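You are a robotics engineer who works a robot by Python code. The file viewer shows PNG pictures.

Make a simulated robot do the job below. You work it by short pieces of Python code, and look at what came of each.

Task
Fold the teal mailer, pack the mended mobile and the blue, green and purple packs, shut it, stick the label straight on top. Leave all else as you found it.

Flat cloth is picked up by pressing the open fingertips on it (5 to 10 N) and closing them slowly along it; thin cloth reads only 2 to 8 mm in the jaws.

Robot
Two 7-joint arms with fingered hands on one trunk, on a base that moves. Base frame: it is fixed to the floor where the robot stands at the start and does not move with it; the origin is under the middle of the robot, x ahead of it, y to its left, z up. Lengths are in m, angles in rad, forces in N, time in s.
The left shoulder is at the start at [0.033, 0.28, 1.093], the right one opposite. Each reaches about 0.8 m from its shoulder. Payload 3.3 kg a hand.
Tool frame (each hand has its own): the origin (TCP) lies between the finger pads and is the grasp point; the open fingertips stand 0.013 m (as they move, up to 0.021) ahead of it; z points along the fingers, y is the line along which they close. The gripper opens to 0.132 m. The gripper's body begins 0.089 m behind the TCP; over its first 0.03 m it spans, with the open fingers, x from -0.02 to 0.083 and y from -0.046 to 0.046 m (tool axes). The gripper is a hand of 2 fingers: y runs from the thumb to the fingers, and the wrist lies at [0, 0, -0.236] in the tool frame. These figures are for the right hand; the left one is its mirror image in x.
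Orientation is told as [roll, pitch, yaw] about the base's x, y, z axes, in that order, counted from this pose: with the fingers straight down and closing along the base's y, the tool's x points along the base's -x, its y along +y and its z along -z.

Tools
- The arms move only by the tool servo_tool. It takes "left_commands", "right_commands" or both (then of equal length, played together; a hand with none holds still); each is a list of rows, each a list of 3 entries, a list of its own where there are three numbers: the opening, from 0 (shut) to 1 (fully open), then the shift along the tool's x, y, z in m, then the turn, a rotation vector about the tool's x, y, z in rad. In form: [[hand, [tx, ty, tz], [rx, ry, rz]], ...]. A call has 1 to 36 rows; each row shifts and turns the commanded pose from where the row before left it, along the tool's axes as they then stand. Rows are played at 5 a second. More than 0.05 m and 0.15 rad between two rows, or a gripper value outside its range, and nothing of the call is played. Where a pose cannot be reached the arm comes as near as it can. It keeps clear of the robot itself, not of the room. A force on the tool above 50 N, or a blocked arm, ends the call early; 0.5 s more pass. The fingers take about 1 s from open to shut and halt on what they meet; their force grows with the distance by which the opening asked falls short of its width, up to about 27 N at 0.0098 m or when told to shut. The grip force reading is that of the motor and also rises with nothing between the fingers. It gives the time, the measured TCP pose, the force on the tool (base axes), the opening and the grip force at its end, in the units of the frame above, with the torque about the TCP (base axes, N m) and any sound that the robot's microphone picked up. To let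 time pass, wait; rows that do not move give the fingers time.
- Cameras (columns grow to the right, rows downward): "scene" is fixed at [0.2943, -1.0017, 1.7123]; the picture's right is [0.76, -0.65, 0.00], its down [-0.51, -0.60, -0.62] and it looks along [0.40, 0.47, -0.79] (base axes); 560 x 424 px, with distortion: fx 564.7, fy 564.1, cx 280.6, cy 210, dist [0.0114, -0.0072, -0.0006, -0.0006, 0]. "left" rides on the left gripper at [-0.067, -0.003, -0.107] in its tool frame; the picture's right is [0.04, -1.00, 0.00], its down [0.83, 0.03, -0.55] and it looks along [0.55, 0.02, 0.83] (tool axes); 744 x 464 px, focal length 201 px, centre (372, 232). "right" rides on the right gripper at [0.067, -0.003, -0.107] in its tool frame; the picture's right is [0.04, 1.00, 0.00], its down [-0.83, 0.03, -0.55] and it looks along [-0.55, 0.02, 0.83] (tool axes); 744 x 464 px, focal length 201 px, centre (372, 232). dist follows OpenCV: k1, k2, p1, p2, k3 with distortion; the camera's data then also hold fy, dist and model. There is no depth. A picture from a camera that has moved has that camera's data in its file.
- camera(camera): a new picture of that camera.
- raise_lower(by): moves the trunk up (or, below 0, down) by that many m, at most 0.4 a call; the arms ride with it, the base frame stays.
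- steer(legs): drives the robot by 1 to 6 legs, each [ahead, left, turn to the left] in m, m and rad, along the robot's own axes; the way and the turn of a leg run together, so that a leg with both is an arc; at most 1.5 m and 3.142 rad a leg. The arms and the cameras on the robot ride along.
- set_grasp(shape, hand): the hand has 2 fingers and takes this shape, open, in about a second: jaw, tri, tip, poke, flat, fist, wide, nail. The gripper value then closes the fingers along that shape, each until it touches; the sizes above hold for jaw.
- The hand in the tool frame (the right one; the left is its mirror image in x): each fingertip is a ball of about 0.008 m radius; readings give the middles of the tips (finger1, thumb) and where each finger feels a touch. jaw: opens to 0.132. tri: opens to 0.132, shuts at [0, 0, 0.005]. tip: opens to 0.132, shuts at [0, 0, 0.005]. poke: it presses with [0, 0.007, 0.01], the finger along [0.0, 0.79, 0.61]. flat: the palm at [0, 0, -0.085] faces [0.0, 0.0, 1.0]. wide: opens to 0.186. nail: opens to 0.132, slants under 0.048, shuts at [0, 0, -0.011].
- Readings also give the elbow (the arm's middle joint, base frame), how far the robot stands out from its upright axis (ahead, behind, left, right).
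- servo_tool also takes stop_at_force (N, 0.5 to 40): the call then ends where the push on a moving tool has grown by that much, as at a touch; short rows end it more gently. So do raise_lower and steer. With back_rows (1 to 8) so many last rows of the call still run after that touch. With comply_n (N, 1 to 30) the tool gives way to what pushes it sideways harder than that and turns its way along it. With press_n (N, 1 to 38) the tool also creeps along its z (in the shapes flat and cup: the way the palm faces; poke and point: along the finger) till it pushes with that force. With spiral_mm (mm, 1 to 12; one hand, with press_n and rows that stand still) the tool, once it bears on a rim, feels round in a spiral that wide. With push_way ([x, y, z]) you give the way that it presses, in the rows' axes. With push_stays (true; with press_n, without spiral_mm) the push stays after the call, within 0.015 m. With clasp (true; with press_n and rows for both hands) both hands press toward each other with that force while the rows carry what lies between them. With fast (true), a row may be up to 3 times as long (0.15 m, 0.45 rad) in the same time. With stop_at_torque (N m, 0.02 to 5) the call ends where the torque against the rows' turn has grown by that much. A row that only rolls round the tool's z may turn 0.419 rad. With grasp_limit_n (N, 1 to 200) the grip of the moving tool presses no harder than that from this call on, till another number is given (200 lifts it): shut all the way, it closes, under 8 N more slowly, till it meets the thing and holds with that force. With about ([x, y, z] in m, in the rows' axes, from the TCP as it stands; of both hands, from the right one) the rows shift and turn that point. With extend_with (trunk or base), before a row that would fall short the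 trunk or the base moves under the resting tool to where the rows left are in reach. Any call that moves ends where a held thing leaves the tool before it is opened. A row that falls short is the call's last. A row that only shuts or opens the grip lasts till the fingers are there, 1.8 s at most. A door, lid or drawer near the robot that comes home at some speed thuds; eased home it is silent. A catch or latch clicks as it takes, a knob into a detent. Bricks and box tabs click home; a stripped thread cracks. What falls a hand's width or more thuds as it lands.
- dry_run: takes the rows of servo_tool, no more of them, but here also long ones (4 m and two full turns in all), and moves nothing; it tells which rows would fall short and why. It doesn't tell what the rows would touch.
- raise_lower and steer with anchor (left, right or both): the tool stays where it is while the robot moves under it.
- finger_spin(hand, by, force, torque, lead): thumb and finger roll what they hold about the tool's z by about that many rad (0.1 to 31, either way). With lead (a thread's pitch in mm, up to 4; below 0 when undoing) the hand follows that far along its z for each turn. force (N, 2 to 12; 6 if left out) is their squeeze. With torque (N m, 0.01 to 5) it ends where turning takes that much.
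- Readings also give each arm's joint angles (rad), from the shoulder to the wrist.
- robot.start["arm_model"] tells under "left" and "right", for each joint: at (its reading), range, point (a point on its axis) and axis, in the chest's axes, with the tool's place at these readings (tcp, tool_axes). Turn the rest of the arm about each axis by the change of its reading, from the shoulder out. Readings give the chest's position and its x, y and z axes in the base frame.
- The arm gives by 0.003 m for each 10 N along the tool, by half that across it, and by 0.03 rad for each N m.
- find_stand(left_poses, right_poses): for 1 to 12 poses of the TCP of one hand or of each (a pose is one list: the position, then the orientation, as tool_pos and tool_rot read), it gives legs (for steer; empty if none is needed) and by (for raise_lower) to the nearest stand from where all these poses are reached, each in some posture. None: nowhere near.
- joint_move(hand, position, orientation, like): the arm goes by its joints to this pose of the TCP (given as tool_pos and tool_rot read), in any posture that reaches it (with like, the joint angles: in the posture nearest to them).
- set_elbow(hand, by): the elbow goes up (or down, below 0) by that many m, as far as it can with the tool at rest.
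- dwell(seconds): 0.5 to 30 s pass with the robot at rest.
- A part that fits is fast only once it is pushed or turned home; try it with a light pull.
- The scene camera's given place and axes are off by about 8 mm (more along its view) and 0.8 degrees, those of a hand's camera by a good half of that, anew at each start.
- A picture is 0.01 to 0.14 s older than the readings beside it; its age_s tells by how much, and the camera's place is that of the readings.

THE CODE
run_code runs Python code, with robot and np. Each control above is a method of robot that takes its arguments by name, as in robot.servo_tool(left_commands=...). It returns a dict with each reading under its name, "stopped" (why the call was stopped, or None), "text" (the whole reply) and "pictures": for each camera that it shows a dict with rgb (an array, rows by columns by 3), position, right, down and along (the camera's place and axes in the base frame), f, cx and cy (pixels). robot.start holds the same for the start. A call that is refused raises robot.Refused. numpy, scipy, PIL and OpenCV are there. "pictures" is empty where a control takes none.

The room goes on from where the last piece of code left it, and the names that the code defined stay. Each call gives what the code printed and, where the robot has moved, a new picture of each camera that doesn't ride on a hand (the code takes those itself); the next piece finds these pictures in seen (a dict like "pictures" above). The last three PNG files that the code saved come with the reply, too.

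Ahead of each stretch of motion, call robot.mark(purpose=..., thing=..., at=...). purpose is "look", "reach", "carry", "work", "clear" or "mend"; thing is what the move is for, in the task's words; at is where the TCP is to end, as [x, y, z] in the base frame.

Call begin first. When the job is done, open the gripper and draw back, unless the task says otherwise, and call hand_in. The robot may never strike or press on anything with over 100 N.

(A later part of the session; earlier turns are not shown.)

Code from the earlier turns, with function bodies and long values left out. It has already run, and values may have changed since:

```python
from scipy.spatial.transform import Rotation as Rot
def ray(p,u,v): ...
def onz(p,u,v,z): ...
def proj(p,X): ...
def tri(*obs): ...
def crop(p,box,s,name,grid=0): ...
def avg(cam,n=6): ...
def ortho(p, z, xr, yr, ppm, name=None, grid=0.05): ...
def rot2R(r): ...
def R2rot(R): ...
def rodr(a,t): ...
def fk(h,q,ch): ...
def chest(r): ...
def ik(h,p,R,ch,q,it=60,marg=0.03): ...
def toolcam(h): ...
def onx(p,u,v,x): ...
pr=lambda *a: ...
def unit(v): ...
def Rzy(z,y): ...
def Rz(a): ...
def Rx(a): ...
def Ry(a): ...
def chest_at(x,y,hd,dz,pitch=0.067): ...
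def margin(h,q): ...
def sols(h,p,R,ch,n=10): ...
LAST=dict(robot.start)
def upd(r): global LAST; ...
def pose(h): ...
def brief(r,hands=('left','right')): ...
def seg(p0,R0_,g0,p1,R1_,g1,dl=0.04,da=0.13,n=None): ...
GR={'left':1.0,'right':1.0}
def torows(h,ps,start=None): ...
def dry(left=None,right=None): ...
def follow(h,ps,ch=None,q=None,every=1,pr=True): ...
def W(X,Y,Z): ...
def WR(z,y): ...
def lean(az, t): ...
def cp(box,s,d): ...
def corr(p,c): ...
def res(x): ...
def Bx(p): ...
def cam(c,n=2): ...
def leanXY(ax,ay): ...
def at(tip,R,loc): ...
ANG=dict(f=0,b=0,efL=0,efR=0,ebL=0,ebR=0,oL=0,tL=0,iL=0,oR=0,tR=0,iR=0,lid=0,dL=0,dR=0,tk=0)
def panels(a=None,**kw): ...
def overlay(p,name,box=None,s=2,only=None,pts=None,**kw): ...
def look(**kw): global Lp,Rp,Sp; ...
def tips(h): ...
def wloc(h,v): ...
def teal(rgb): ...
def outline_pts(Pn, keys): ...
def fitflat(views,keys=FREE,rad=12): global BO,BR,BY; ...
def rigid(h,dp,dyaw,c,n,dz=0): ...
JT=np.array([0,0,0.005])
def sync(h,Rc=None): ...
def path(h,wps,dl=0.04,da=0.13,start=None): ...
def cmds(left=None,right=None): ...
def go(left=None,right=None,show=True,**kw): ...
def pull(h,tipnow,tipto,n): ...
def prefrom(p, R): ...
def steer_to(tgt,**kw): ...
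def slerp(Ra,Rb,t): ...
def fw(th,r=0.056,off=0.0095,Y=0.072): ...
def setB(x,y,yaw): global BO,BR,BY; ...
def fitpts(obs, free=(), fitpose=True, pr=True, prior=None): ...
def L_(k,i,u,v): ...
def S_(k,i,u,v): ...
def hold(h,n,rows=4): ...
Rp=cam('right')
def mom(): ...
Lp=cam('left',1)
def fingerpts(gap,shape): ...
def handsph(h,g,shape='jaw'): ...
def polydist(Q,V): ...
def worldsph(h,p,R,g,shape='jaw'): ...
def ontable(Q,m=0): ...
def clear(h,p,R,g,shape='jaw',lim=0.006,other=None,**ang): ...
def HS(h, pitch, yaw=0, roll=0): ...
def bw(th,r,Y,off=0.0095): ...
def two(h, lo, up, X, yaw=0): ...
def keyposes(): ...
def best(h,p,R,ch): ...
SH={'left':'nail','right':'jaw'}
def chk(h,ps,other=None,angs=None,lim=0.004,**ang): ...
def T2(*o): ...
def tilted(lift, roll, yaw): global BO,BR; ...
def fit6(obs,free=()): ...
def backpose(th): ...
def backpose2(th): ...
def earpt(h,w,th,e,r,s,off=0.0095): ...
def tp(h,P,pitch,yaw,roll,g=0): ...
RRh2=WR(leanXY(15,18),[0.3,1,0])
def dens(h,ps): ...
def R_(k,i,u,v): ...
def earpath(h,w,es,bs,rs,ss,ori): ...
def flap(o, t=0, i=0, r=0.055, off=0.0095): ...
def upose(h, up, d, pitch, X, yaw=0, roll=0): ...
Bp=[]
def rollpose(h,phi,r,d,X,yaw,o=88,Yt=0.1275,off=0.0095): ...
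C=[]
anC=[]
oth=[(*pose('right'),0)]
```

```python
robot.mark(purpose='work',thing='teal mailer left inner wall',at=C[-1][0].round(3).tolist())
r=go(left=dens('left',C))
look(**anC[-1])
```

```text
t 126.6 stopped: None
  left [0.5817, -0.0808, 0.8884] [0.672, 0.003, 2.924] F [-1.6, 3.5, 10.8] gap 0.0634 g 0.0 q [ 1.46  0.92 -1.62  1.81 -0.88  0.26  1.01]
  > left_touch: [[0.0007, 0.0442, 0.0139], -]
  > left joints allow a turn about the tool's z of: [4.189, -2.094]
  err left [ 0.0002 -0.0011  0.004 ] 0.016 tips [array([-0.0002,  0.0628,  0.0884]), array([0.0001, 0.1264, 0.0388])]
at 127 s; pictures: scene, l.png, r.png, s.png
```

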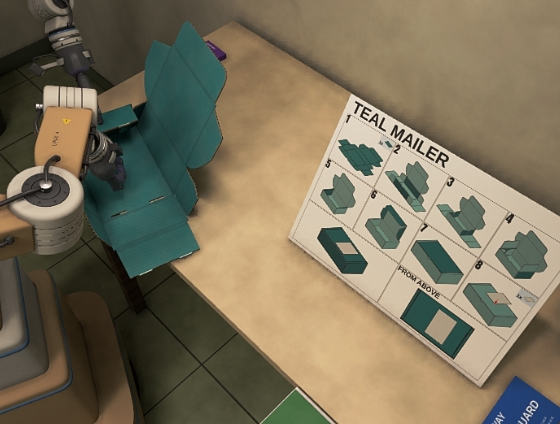

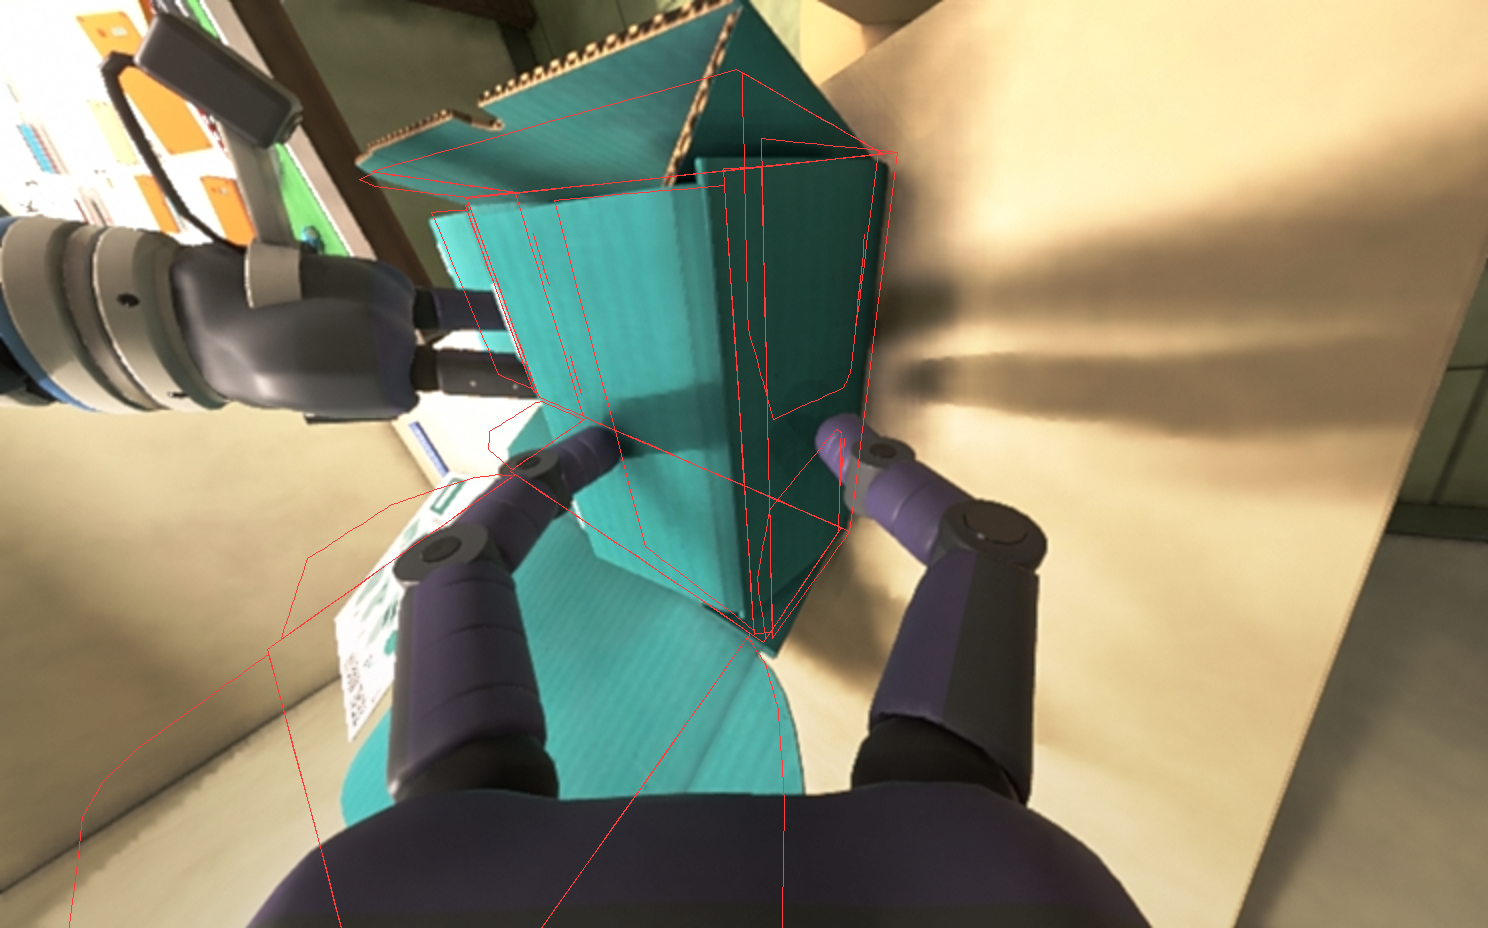

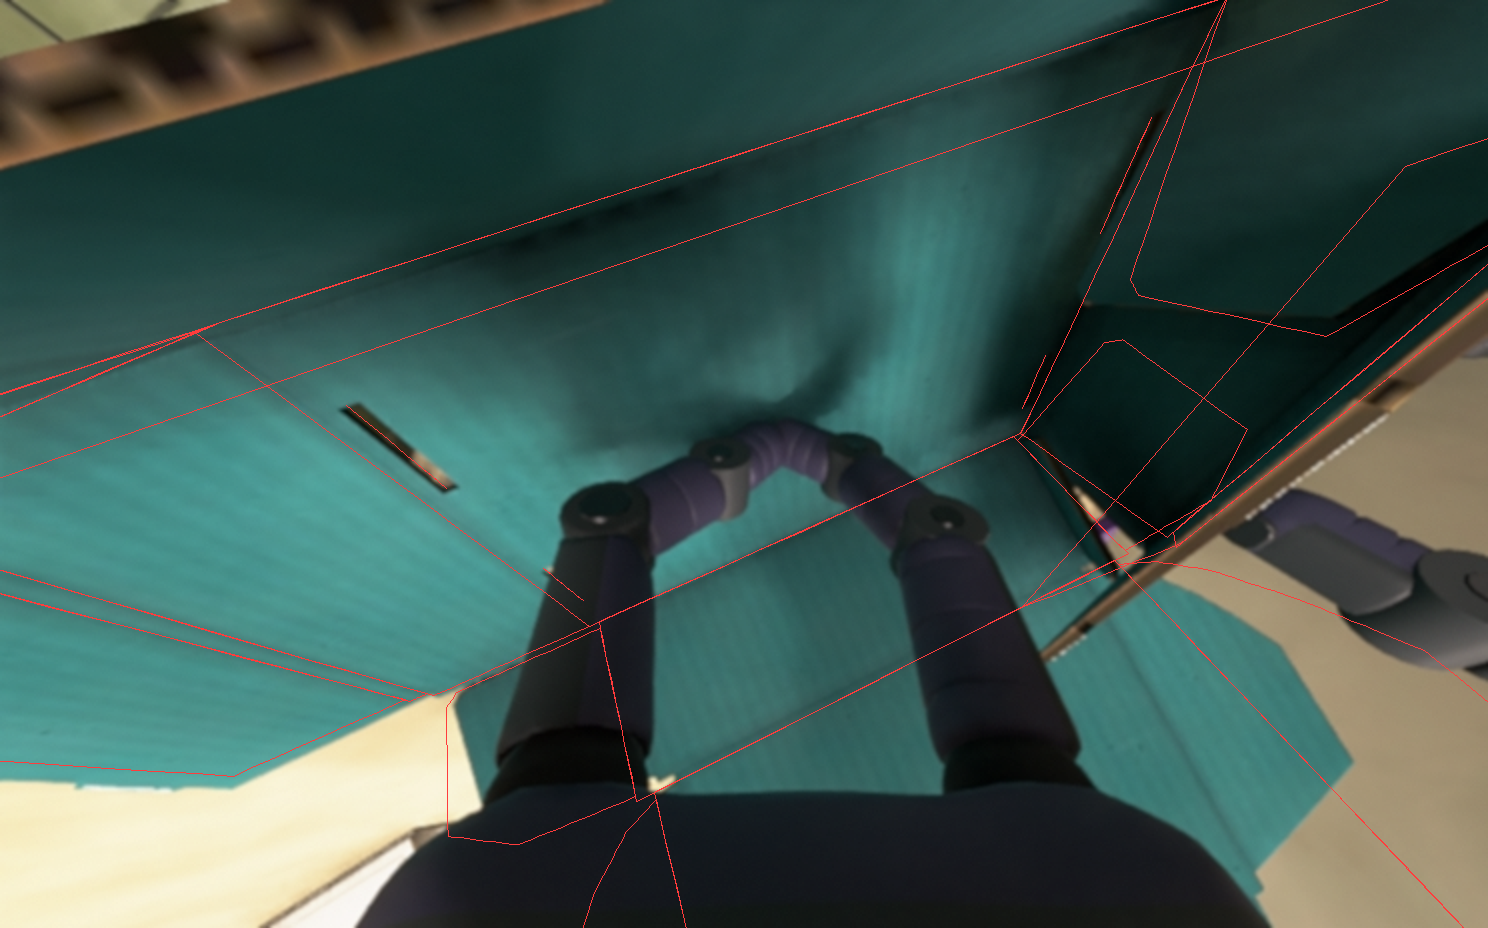

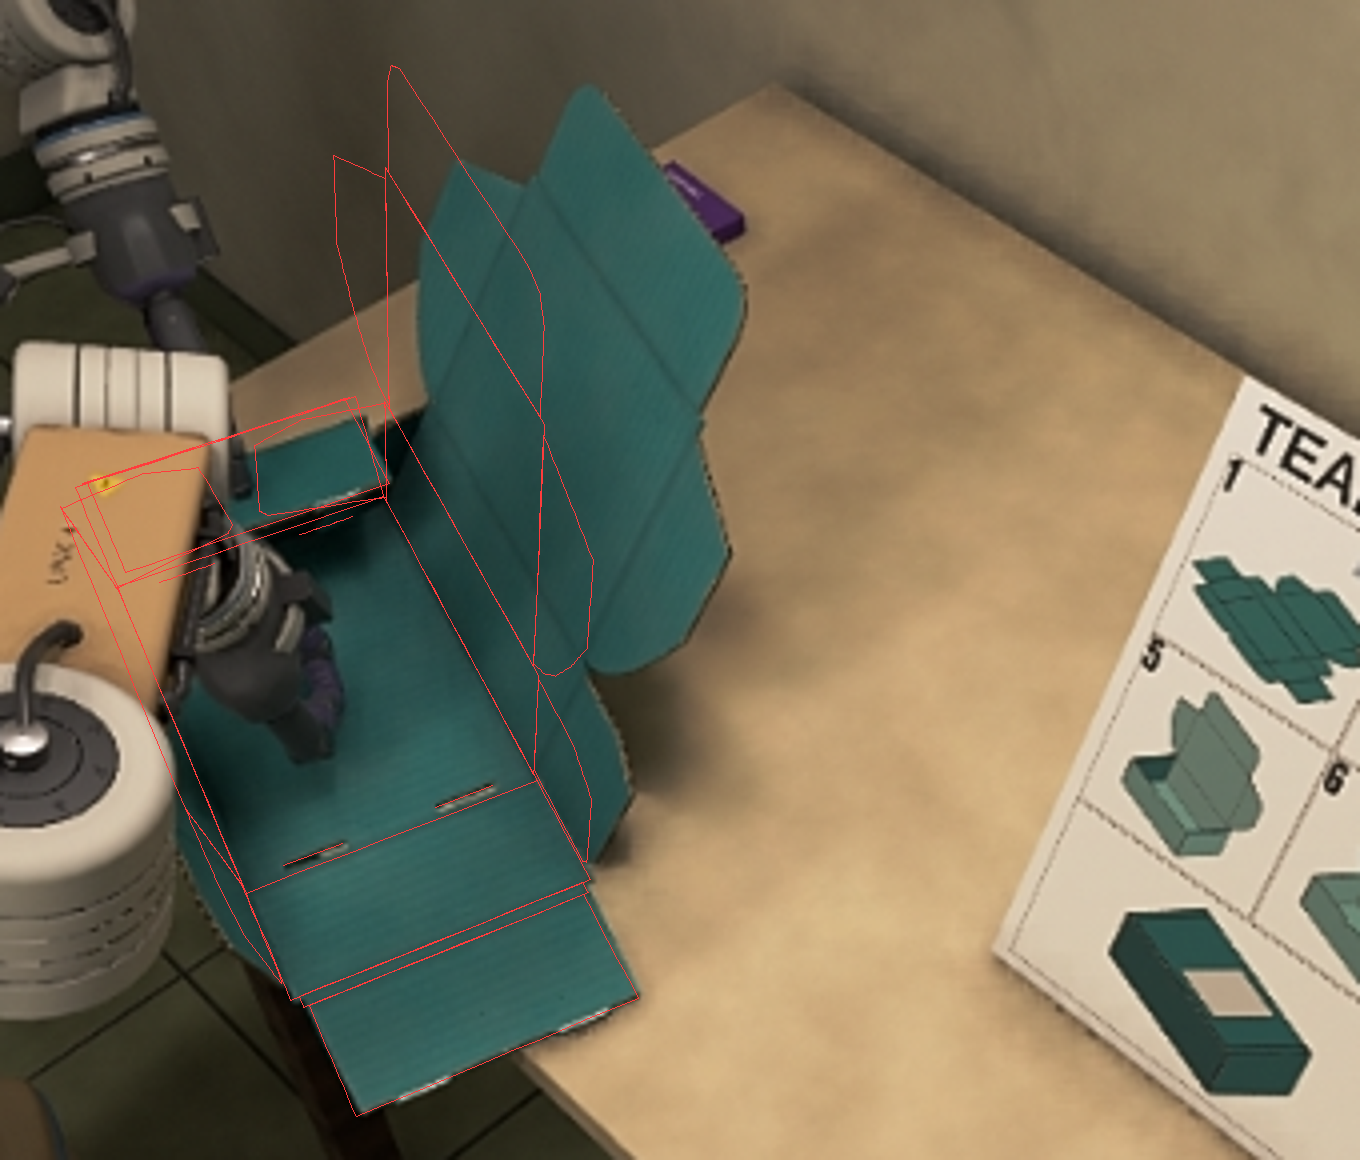

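```python
ANG.update(oL=100,tL=40,iL=40,efL=105,ebL=105,b=57,f=72)
fitpts([L_('oL',3,697,160),L_('iL',2,597,555),L_('oL',0,888,163),L_('f',2,742,2),L_('oL',2,745,617),L_('b',2,775,657),R_('efL',2,1085,303),R_('efL',3,1335,318),R_('sR-1',0,452,488),R_('sR-1',1,352,405),R_('iL',2,1043,657),
  S_('iR',2,638,999),S_('iR',3,357,1117),S_('iL',2,389,481),S_('dL',5,460,163),S_('dR',5,731,553),S_('oL',2,368,418)],free=('f','b','efL','oL','tL','iL'))
overlay(Lp,'l.png'); overlay(Rp,'r.png',box=(480,0,744,400),s=3)
for pt,yw in ((20,0),(10,0),(30,0)):
    R=HS('right',pt,yw,90)
    for P_ in (W(0.003,-0.19,0.02),W(0,-0.09,0.045),W(0,-0.1,0.07)):
        ss=sols('right',P_,R,chest(LAST))
        print(pt,yw,[(np.round(q,2).tolist(),round(margin('right',q),2)) for q in ss[:2]])
```

```text
pose [ 0.5621 -0.1783 -0.2179] {'f': 69.1, 'b': 58.2, 'efL': 123.3, 'oL': 101.9, 'tL': -51.0, 'iL': 119.1} res [  1.5  -0.2   6.4   4.    4.7  -1.8   3.2 -16.6  -2.3  -0.9   0.4   0.5   0.3   2.7  -2.9   0.4  -1.2   1.   -0.6   1.4  -1.4   0.8   0.3  -0.2  -0.1  -0.2
   0.3  -3.2   0.4  -1.3  -0.3   0.2   0.4  -0.3]
20 0 [([1.26, 0.57, -2.12, 1.09, 0.22, 0.98, 2.7], np.float64(0.31)), ([1.07, 0.35, -1.18, 0.49, -1.37, 0.83, 1.41], np.float64(0.1))]
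20 0 [([0.87, 0.32, -0.82, 1.01, -1.21, 0.38, 1.8], np.float64(0.26)), ([0.86, 0.3, -0.78, 0.99, -1.24, 0.36, 1.77], np.float64(0.23))]
20 0 [([0.89, 0.38, -0.83, 1.13, -1.19, 0.4, 1.91], np.float64(0.28)), ([0.89, 0.38, -0.82, 1.13, -1.2, 0.39, 1.91], np.float64(0.27))]
10 0 [([1.04, 0.44, -1.54, 0.69, -0.72, 1.23, 1.9], np.float64(0.66)), ([1.07, 0.33, -1.56, 0.46, -0.97, 1.32, 1.66], np.float64(0.42))]
10 0 [([0.98, 0.43, -1.4, 1.05, -0.54, 0.86, 2.16], np.float64(0.83)), ([0.91, 0.23, -0.85, 0.66, -1.29, 0.63, 1.52], np.float64(0.18))]
10 0 [([0.98, 0.48, -1.31, 1.15, -0.63, 0.81, 2.16], np.float64(0.83)), ([0.87, 0.3, -0.75, 0.86, -1.3, 0.54, 1.64], np.float64(0.17))]
30 0 [([0.98, 0.48, -0.95, 0.93, -1.3, 0.44, 1.71], np.float64(0.17)), ([0.96, 0.45, -0.86, 0.88, -1.37, 0.38, 1.65], np.float64(0.1))]
30 0 [([1.05, 0.44, -1.23, 1.27, -0.91, 0.39, 2.18], np.float64(0.56)), ([1.26, 0.49, -1.69, 1.36, -0.48, 0.52, 2.46], np.float64(0.54))]
30 0 [([1.18, 0.52, -1.41, 1.39, -0.75, 0.46, 2.35], np.float64(0.65)), ([1.09, 0.49, -1.21, 1.35, -0.93, 0.4, 2.24], np.float64(0.54))]
at 127 s; pictures: l.png, r.png
```

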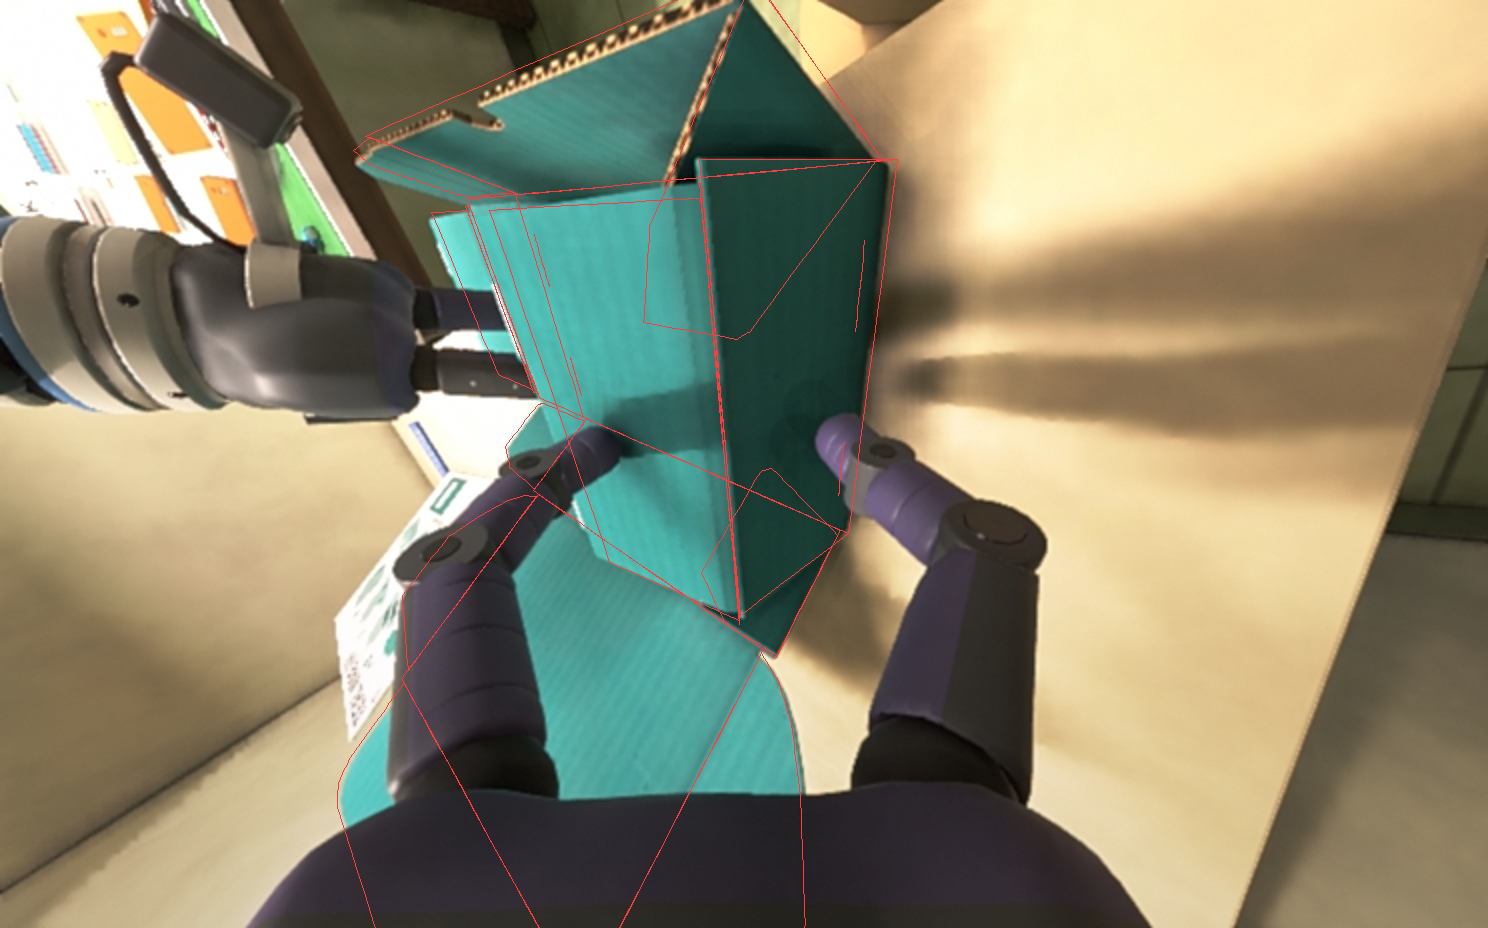

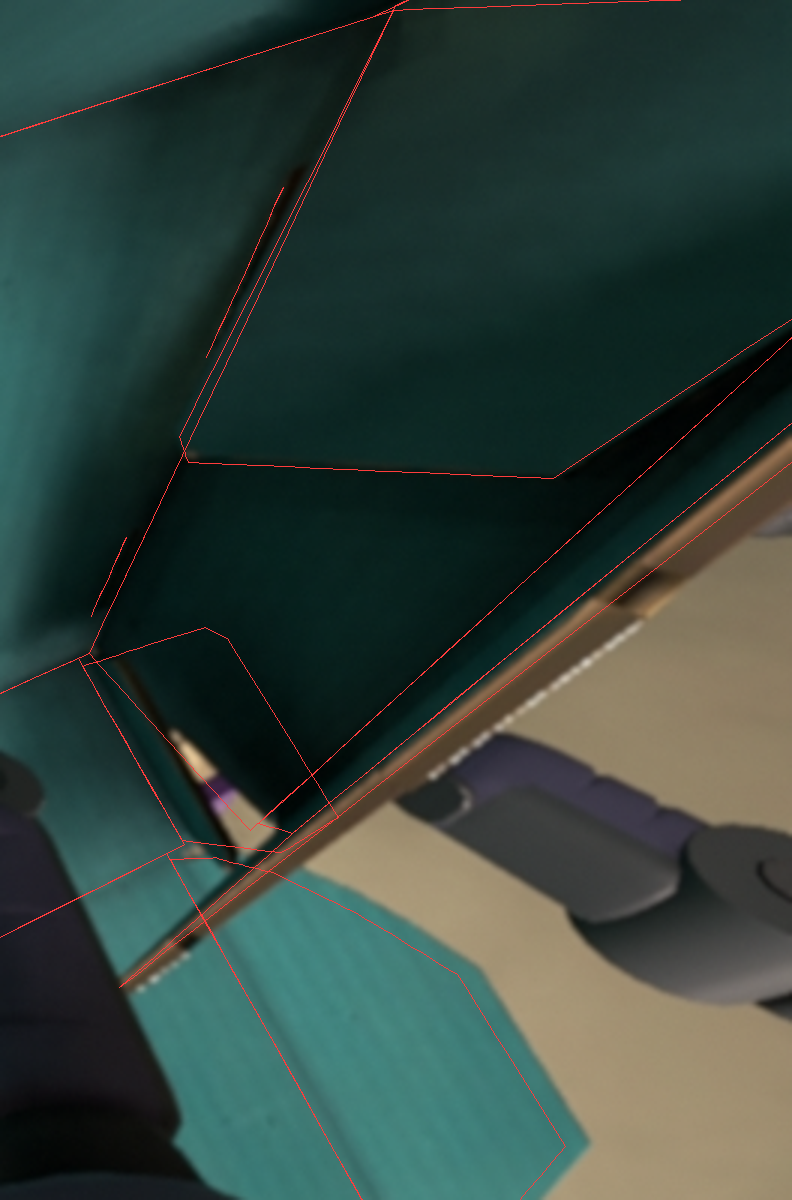

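```python
ANG.update(oL=101,tL=35,iL=35,efL=123,ebL=125,f=70,b=58)
setB(0.5612,-0.1782,-0.2155)
sync('right',RRh2)
Rs=HS('right',17,0,90)
pts_=[(0.002,-0.021,0.022),(0.002,-0.03,0.045),(0.002,-0.05,0.062),(0.002,-0.075,0.072),(0.002,-0.1,0.076),(0.002,-0.125,0.075),(0.002,-0.148,0.071),(0.003,-0.168,0.064),(0.003,-0.184,0.056),(0.003,-0.196,0.048),(0.003,-0.204,0.04),(0.003,-0.208,0.033),(0.003,-0.208,0.028),(0.003,-0.206,0.025)]
fr=[0,0.04,0.11,0.19,0.27,0.35,0.43,0.51,0.59,0.67,0.76,0.85,0.93,1]
gs=[0,0,0,0,0.05,0.15,0.27,0.4,0.52,0.64,0.76,0.88,0.96,1]
print(np.linalg.norm(Rot.from_matrix(RRh2.T@Rs).as_rotvec()))
P1=[]
for P_,f_,g_ in zip(pts_,fr,gs):
    R=slerp(RRh2,Rs,f_); P1.append((at(W(*P_),R,JT),R,g_))
chk('right',P1,other=[(*pose('left'),GR['left'])],lim=0.01)
follow('right',P1,every=2); dry(right=P1);
```

```text
1.7206726252634932
0 [ 1.36 -0.04 -1.48  1.35 -1.22 -0.39  1.44] e 0.0 m 0.25 elb [ 0.37 -0.45  1.13]
2 [ 1.39  0.1  -1.35  1.43 -1.3  -0.24  1.53] e 0.0 m 0.16 elb [ 0.36 -0.49  1.14]
4 [ 1.33  0.3  -1.23  1.45 -1.32 -0.04  1.54] e 0.0 m 0.15 elb [ 0.33 -0.54  1.13]
6 [ 1.25  0.45 -1.15  1.36 -1.31  0.16  1.51] e 0.0001 m 0.15 elb [ 0.31 -0.58  1.11]
8 [ 1.19  0.51 -1.13  1.15 -1.31  0.37  1.44] e 0.0001 m 0.15 elb [ 0.29 -0.59  1.1 ]
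10 [ 1.15  0.48 -1.18  0.84 -1.33  0.63  1.37] e 0.0001 m 0.13 elb [ 0.29 -0.58  1.09]
12 [ 1.15  0.4  -1.39  0.56 -1.28  1.    1.41] e 0.0002 m 0.18 elb [ 0.3  -0.56  1.08]
13 [ 1.12  0.38 -1.44  0.51 -1.23  1.11  1.5 ] e 0.0001 m 0.24 elb [ 0.3  -0.56  1.07]
DRY 14 every row is in reach
right fingertips at the last pose, as now bent (base frame): [[0.527, -0.382, 0.847], [0.519, -0.384, 0.848]]
at 127 s; pictures: scene
```

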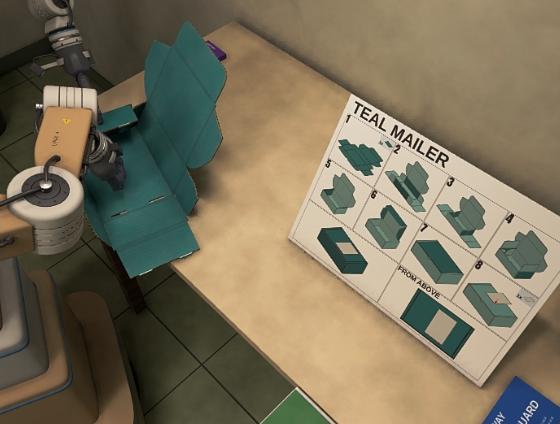

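```python
pts_=[(0.002,-0.021,0.022),(0.002,-0.03,0.045),(0.002,-0.05,0.062),(0.002,-0.073,0.072),(0.002,-0.096,0.076),(0.002,-0.119,0.075),(0.002,-0.14,0.071),(0.003,-0.158,0.064),(0.003,-0.172,0.056),(0.003,-0.183,0.047),(0.003,-0.19,0.038),(0.003,-0.193,0.029),(0.003,-0.193,0.021),(0.003,-0.193,0.016)]
P1=[]
for P_,f_,g_ in zip(pts_,fr,gs):
    R=slerp(RRh2,Rs,f_); P1.append((at(W(*P_),R,JT),R,g_))
chk('right',P1,other=[(*pose('left'),GR['left'])],lim=0.006)
robot.mark(purpose='reach',thing='teal mailer right ears',at=P1[-1][0].round(3).tolist())
hold('left',10,rows=1)
r=go(right=dens('right',P1)); brief(r,('left',))
r=upd(robot.set_grasp(shape='wide',hand='right')); SH['right']='wide'; GR['right']=1; brief(r); print(r['right_fingertips'],tips('right'),tips('left'))
look()
```

```text
right 13 efR:Ttip6 ebR:Ftip4
t 127.3 stopped: None
  left [0.5807, -0.0798, 0.8891] [0.676, 0.006, 2.922] F [-2.1, 2.7, 11.5] gap 0.0629 g 0.0 q [ 1.46  0.92 -1.62  1.81 -0.87  0.26  1.01]
  > left_touch: [[0.0006, 0.0415, 0.014], -]
  > left joints allow a turn about the tool's z of: [4.189, -2.094]
[array([-0.002 ,  0.0663,  0.089 ]), array([-0.0015,  0.1272,  0.0394])]
t 132.0 stopped: None
  right [0.5218, -0.3745, 0.8378] [0.0, 1.273, -1.786] F [0.4, -0.3, 0.3] gap 0.132 g 0.1 q [ 1.05  0.44 -1.31  0.66 -1.16  0.97  1.59]
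  > left_touch: [[-0.0005, 0.0374, 0.0141], -]
  > right joints allow a turn about the tool's z of: [1.571, -6.283]
  err right [-0.     -0.0025 -0.0018] 0.001 tips [array([ 0.0771, -0.1953,  0.0147]), array([-0.0719, -0.1946,  0.0144])]
t 132.0 stopped: None
  left [0.5826, -0.0822, 0.8903] [0.669, 0.004, 2.924] F [-1.0, -0.6, 8.8] gap 0.0588 g 0.0 q [ 1.46  0.92 -1.61  1.82 -0.88  0.25  1.02]
  > left_touch: [[-0.0005, 0.0374, 0.0141], -]
  > right joints allow a turn about the tool's z of: [1.571, -6.283]
t 132.9 stopped: None
  left [0.5826, -0.0822, 0.8903] [0.669, 0.004, 2.924] F [0.0, -1.0, 9.2] gap 0.0592 g 0.0 q [ 1.46  0.92 -1.61  1.82 -0.88  0.25  1.02]
  right [0.522, -0.3741, 0.838] [0.001, 1.274, -1.784] F [-0.6, -0.3, -0.3] gap 0.1861 g 0.1 q [ 1.05  0.44 -1.3   0.67 -1.16  0.97  1.59]
  > left_touch: [[-0.0013, 0.0377, 0.0146], -]
[[0.0003, 0.101, -0.0113], [0.0003, -0.1022, -0.0147]] [array([ 0.1046, -0.2103,  0.0195]), array([-0.0986, -0.2139,  0.0205])] [array([0.0004, 0.0644, 0.0874]), array([0.0007, 0.1254, 0.0408])]
at 133 s; pictures: scene, l.png, r.png, s.png
```

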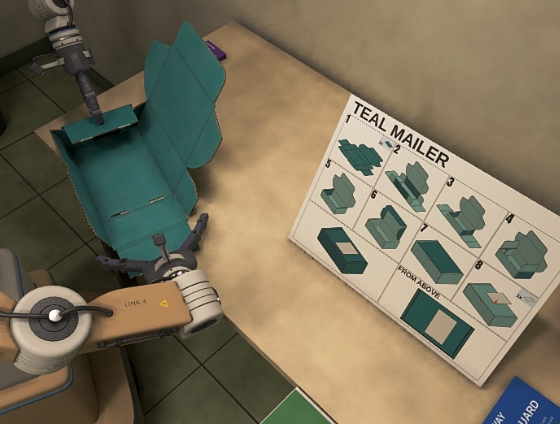

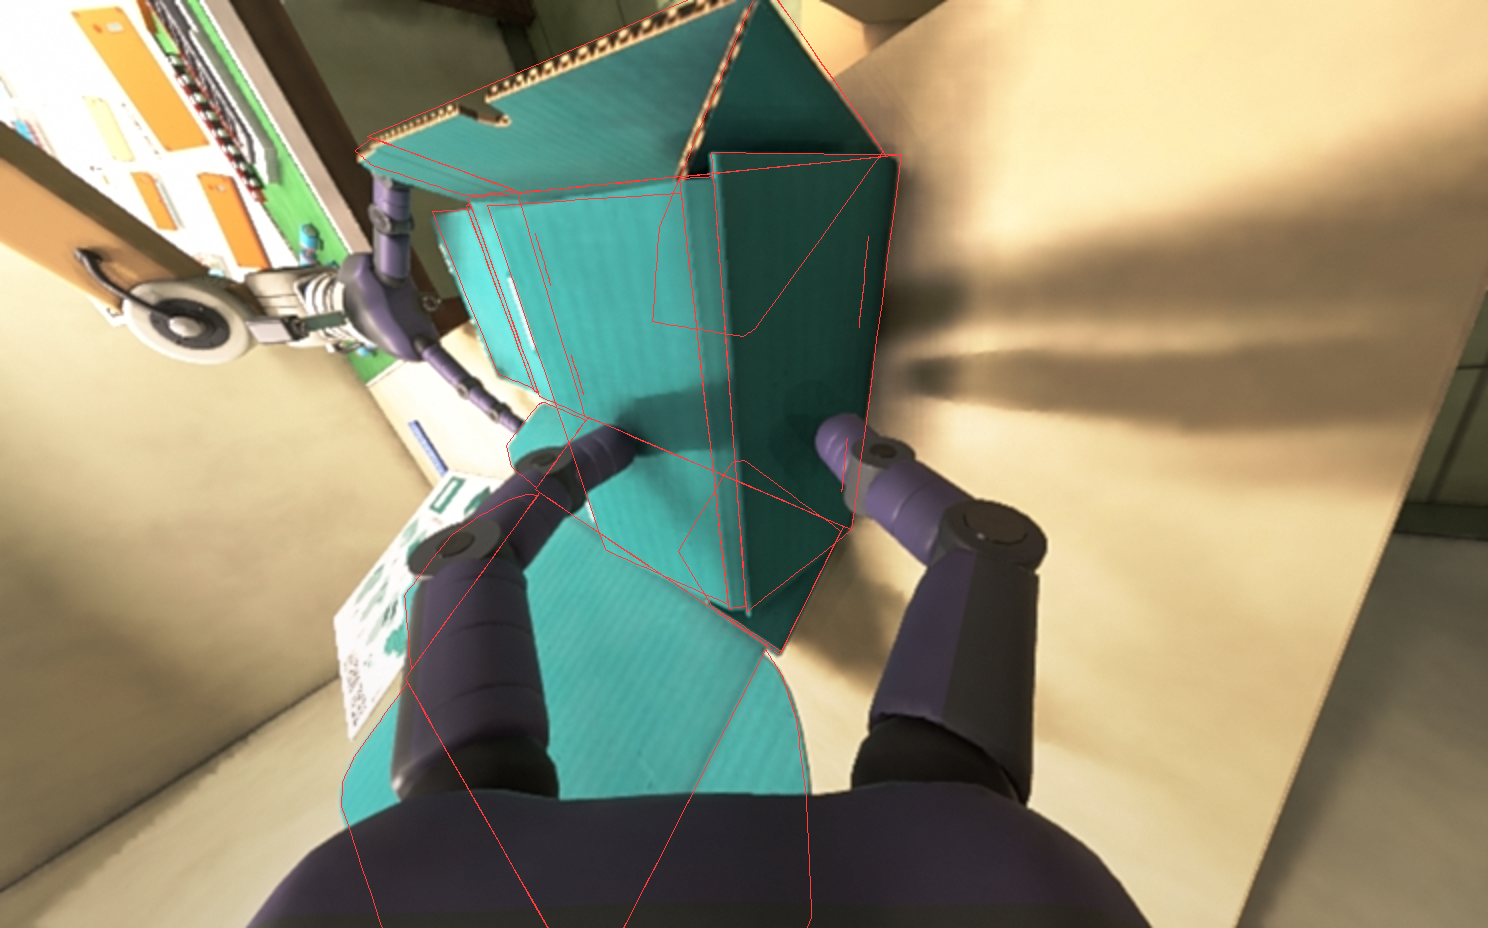

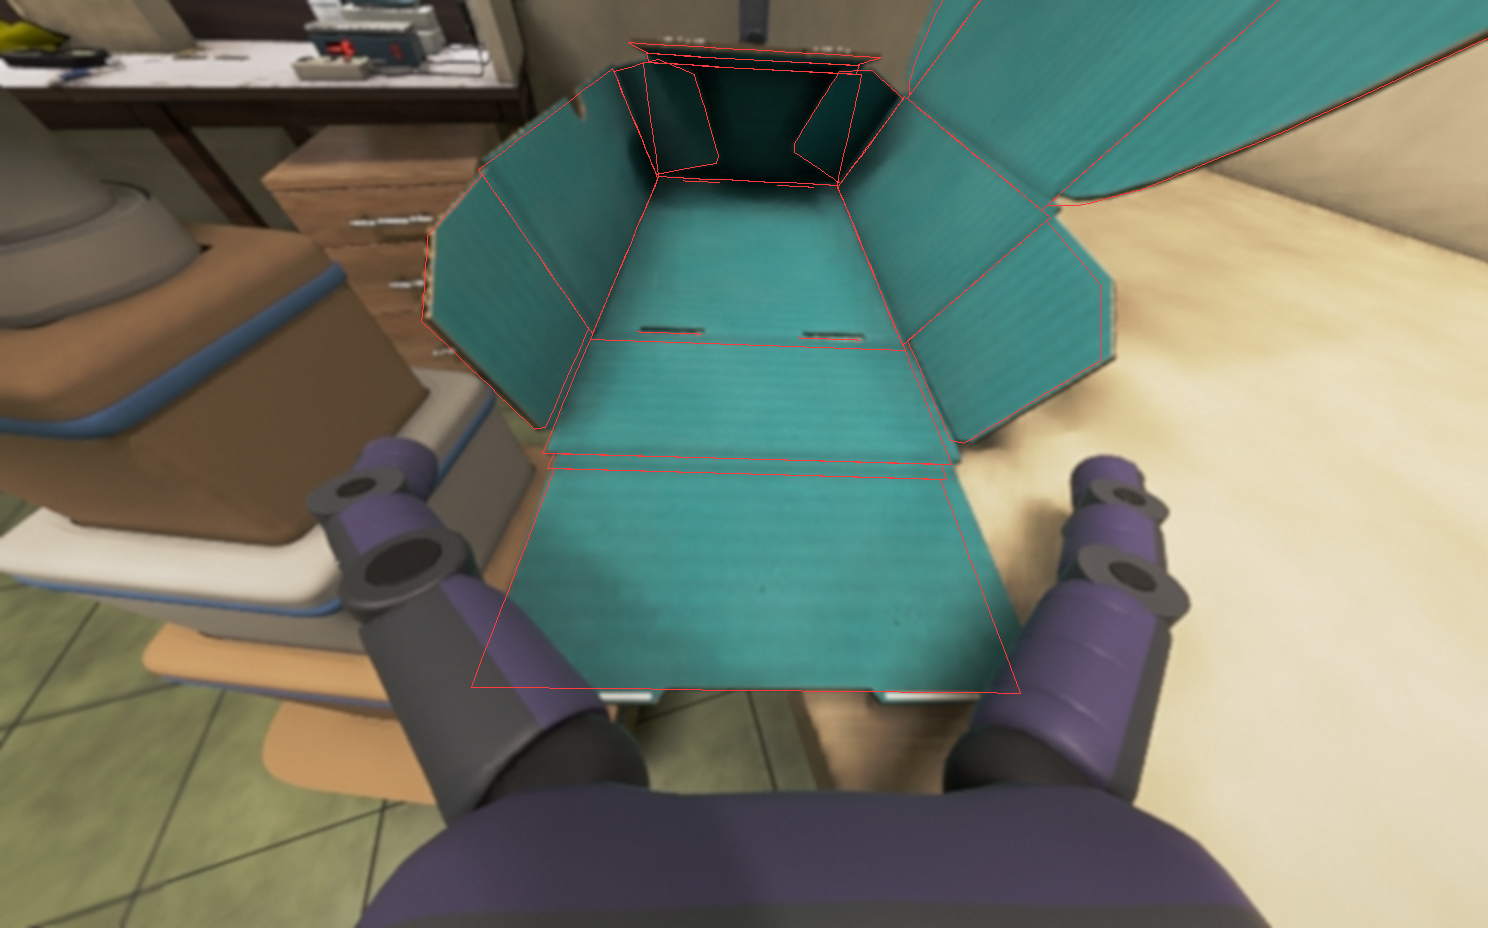

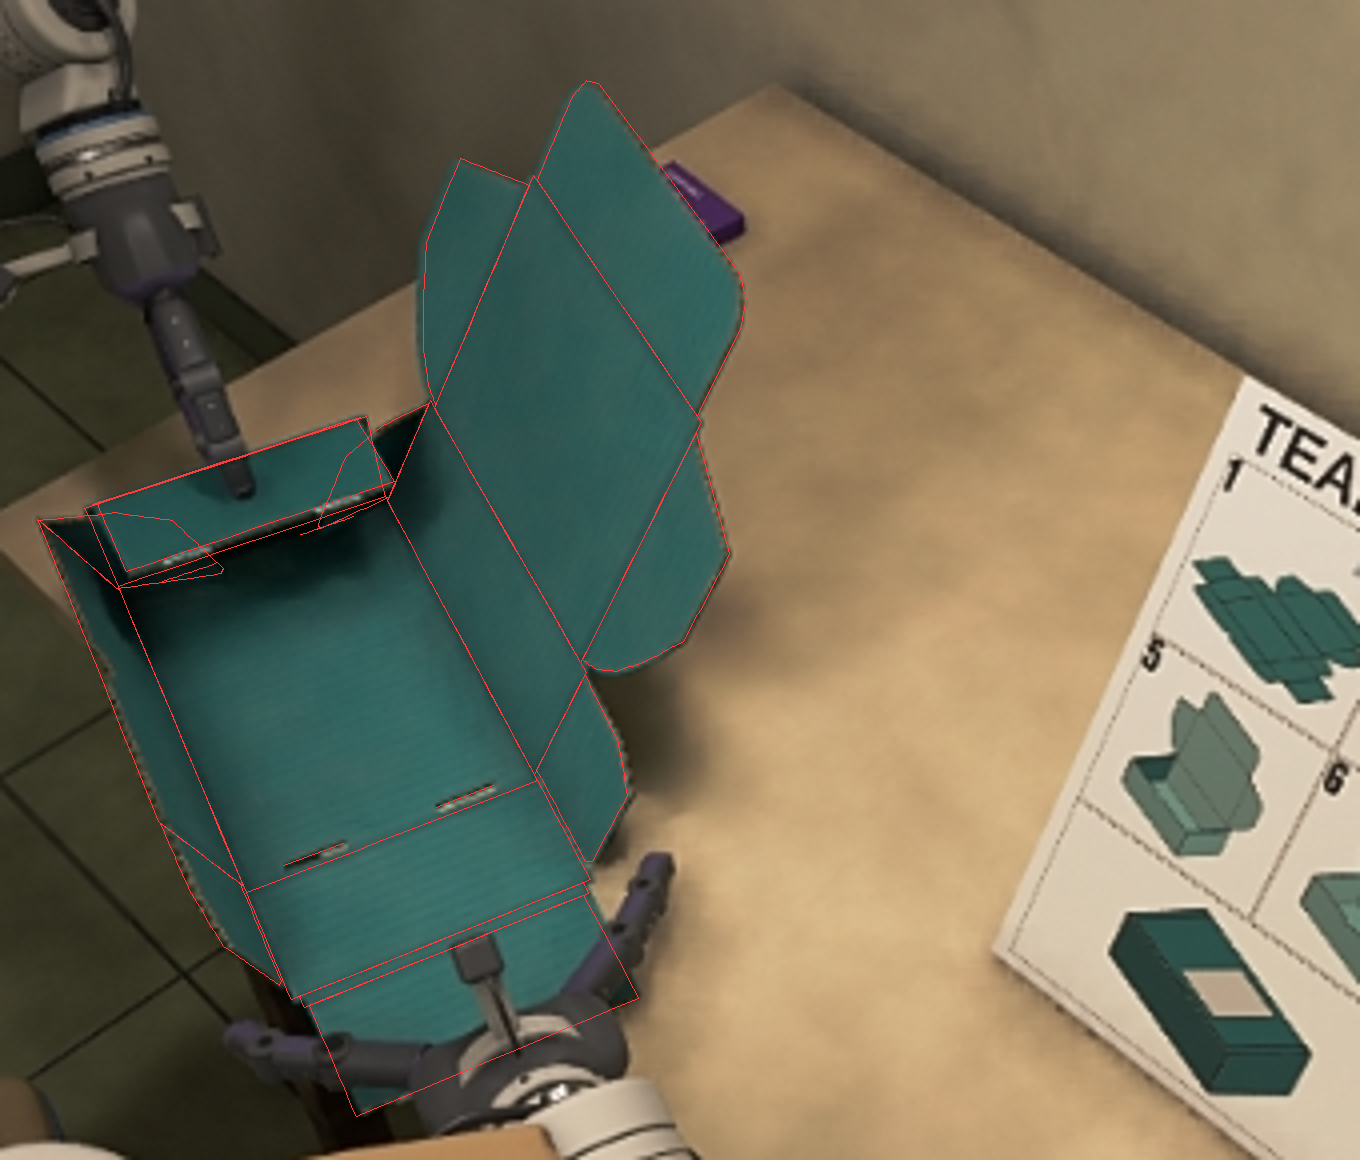

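```python
def tipz(gap): return min(0.005,-0.089+np.sqrt(0.1035**2-max(0,gap/2+0.008-0.031)**2))
_fp0=fingerpts if '_fp0' not in globals() else _fp0
def fingerpts(gap,shape):
    if shape!='wide': return _fp0(gap,shape)
    gap=gap/0.132*0.186
    if gap<=0.132: return _fp0(gap,'jaw')
    a=np.arctan2(gap/2+0.008-0.031,tipz(gap)+0.089)-np.arctan2(0.043,0.094); M=np.array([[np.cos(a),np.sin(a)],[-np.sin(a),np.cos(a)]])
    P=_fp0(0.132,'jaw'); return tuple(P[0]+M@(q-P[0]) for q in P)
def span(Xb,Xf,Y,Z,pitch):
    gap=min(0.186,max(0,Xb-Xf-0.016)); R=HS('right',pitch,0,90)
    return at(W((Xb+Xf)/2,Y,Z),R,[0,0,tipz(gap)]),R,gap/0.186
def sq(e):
    I=lambda v: float(np.interp(e,[0,25,55,90,132],v))
    s_=I([0.063,0.059,0.054,0.051,0.05])
    b_=Bx(earpt('right','b',59,e,I([0.029,0.025,0.022,0.02,0.02]),s_)); f_=Bx(earpt('right','f',71,e,I([0.025,0.026,0.027,0.028,0.026]),s_))
    return span(b_[0],f_[0],(b_[1]+f_[1])/2,(b_[2]+f_[2])/2,I([17,17,18,19,19]))
es=[0]
while es[-1]<131:
    e=es[-1]; g0=sq(e)[2]
    while e<min(131,es[-1]+9) and (g0-sq(e+0.5)[2])*0.186<0.0062: e+=0.5
    es.append(e)
Q=[span(0.105,-0.097,-0.195,0.02,17),span(0.105,-0.097,-0.181,0.02,17)]+[sq(e) for e in es]
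anQ=[dict(efR=0,ebR=0)]*2+[dict(efR=e,ebR=e,b=59,f=71) for e in es]
print(len(Q),es); print([(Bx(p).round(3).tolist(),round(g*0.186,3)) for p,R,g in Q])
chk('right',Q,other=[(*pose('left'),GR['left'])],angs=anQ,lim=0.0)
follow('right',Q,every=5); dry(right=Q);
```

```text
28 [0, 3.0, 6.0, 9.0, 12.0, 15.0, 18.0, 21.0, 24.0, 27.5, 31.0, 34.5, 38.5, 42.5, 47.0, 52.0, 57.5, 63.5, 71.0, 80.0, 89.0, 98.0, 107.0, 116.0, 125.0, 131.0]
[([0.004, -0.183, 0.016], 0.186), ([0.004, -0.169, 0.016], 0.186), ([0.003, -0.168, 0.018], np.float64(0.174)), ([0.003, -0.17, 0.02], np.float64(0.168)), ([0.003, -0.172, 0.022], np.float64(0.162)), ([0.003, -0.173, 0.024], np.float64(0.156)), ([0.003, -0.174, 0.025], np.float64(0.15)), ([0.003, -0.175, 0.027], np.float64(0.144)), ([0.003, -0.176, 0.028], np.float64(0.139)), ([0.003, -0.176, 0.03], np.float64(0.133)), ([0.003, -0.175, 0.031], np.float64(0.128)), ([0.003, -0.173, 0.032], np.float64(0.122)), ([0.003, -0.171, 0.033], np.float64(0.116)), ([0.003, -0.169, 0.035], np.float64(0.11)), ([0.003, -0.167, 0.036], np.float64(0.105)), ([0.003, -0.165, 0.037], np.float64(0.099)), ([0.003, -0.161, 0.038], np.float64(0.093)), ([0.003, -0.158, 0.039], np.float64(0.087)), ([0.003, -0.154, 0.041], np.float64(0.081)), ([0.003, -0.149, 0.042], np.float64(0.076)), ([0.003, -0.143, 0.043], np.float64(0.07)), ([0.003, -0.135, 0.044], np.float64(0.065)), ([0.003, -0.127, 0.045], np.float64(0.062)), ([0.003, -0.119, 0.045], np.float64(0.06)), ([0.003, -0.111, 0.045], np.float64(0.061)), ([0.003, -0.103, 0.044], np.float64(0.064)), ([0.003, -0.096, 0.042], np.float64(0.069)), ([0.003, -0.091, 0.041], np.float64(0.073))]
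   right 2 efR:Tdist-3 ebR:Fdist-4
   right 3 efR:Tdist-3 ebR:Fdist-3
   right 4 efR:Tdist-2 ebR:Fdist-3
   right 5 efR:Tdist-2 ebR:Fdist-2
   right 6 efR:Tdist-1 ebR:Fdist-1
   right 7 efR:Tdist-1 ebR:Fdist-1
   right 8 efR:Tdist-0 ebR:Fdist-0
0 [ 1.05  0.4  -1.3   0.65 -1.14  0.95  1.61] e 0.0 m 0.32 elb [ 0.29 -0.56  1.06]
5 [ 1.02  0.41 -1.18  0.72 -1.18  0.84  1.62] e 0.0001 m 0.28 elb [ 0.29 -0.57  1.05]
10 [ 1.01  0.43 -1.13  0.76 -1.2   0.81  1.63] e 0.0001 m 0.26 elb [ 0.28 -0.57  1.05]
15 [ 0.98  0.44 -1.05  0.84 -1.21  0.71  1.67] e 0.0 m 0.25 elb [ 0.28 -0.57  1.05]
20 [ 0.94  0.42 -0.96  0.94 -1.2   0.6   1.75] e 0.0 m 0.27 elb [ 0.27 -0.57  1.04]
25 [ 0.9   0.36 -0.92  1.   -1.15  0.49  1.82] e 0.0001 m 0.32 elb [ 0.28 -0.55  1.03]
27 [ 0.9   0.33 -0.92  1.   -1.13  0.47  1.83] e 0.0 m 0.33 elb [ 0.28 -0.54  1.03]
DRY 28 every row is in reach
right fingertips at the last pose, as now bent (base frame): [[0.64, -0.301, 0.867], [0.441, -0.26, 0.868]]
at 133 s; pictures: scene
```

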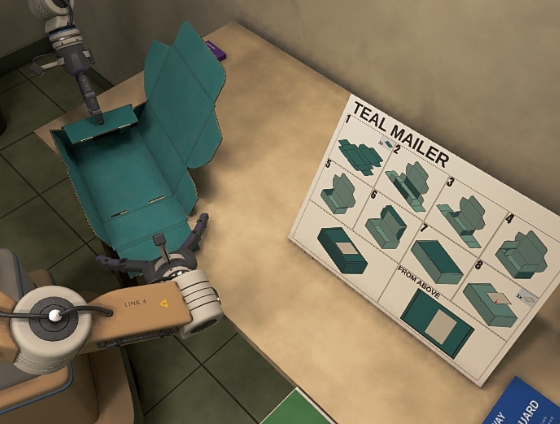

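```python
Q=[(p,R,float(g)) for p,R,g in Q]
robot.mark(purpose='work',thing='teal mailer right ears',at=Q[-1][0].round(3).tolist())
r=go(right=Q[:14]); brief(r,('left',)); print(r['right_fingertips'])
look(**anQ[13])
```

```text
t 136.3 stopped: None
  right [0.527, -0.3435, 0.8558] [-0.012, 1.266, -1.801] F [-1.1, -0.3, -1.0] gap 0.1125 g 0.1 q [ 0.96  0.46 -1.04  0.88 -1.19  0.71  1.7 ]
  > left_touch: [[-0.0011, 0.0397, 0.014], -]
  > right_touch: [[0.0038, 0.0617, 0.0066], [0.0029, -0.0611, 0.0058]]
  > right joints allow a turn about the tool's z of: [1.571, -6.109]
  err right [-0.0009  0.0009 -0.0009] 0.005 tips [array([ 0.0692, -0.1647,  0.0327]), array([-0.0652, -0.1652,  0.0321])]
t 136.3 stopped: None
  left [0.5835, -0.082, 0.8898] [0.667, 0.004, 2.929] F [-1.5, 0.2, 9.7] gap 0.0596 g 0.0 q [ 1.46  0.92 -1.61  1.83 -0.88  0.24  1.02]
  > left_touch: [[-0.0011, 0.0397, 0.014], -]
  > right_touch: [[0.0038, 0.0617, 0.0066], [0.0029, -0.0611, 0.0058]]
  > right joints allow a turn about the tool's z of: [1.571, -6.109]
[[0.0006, 0.0673, 0.0043], [-0.0007, -0.0671, 0.0038]]
at 137 s; pictures: scene, l.png, r.png, s.png
```

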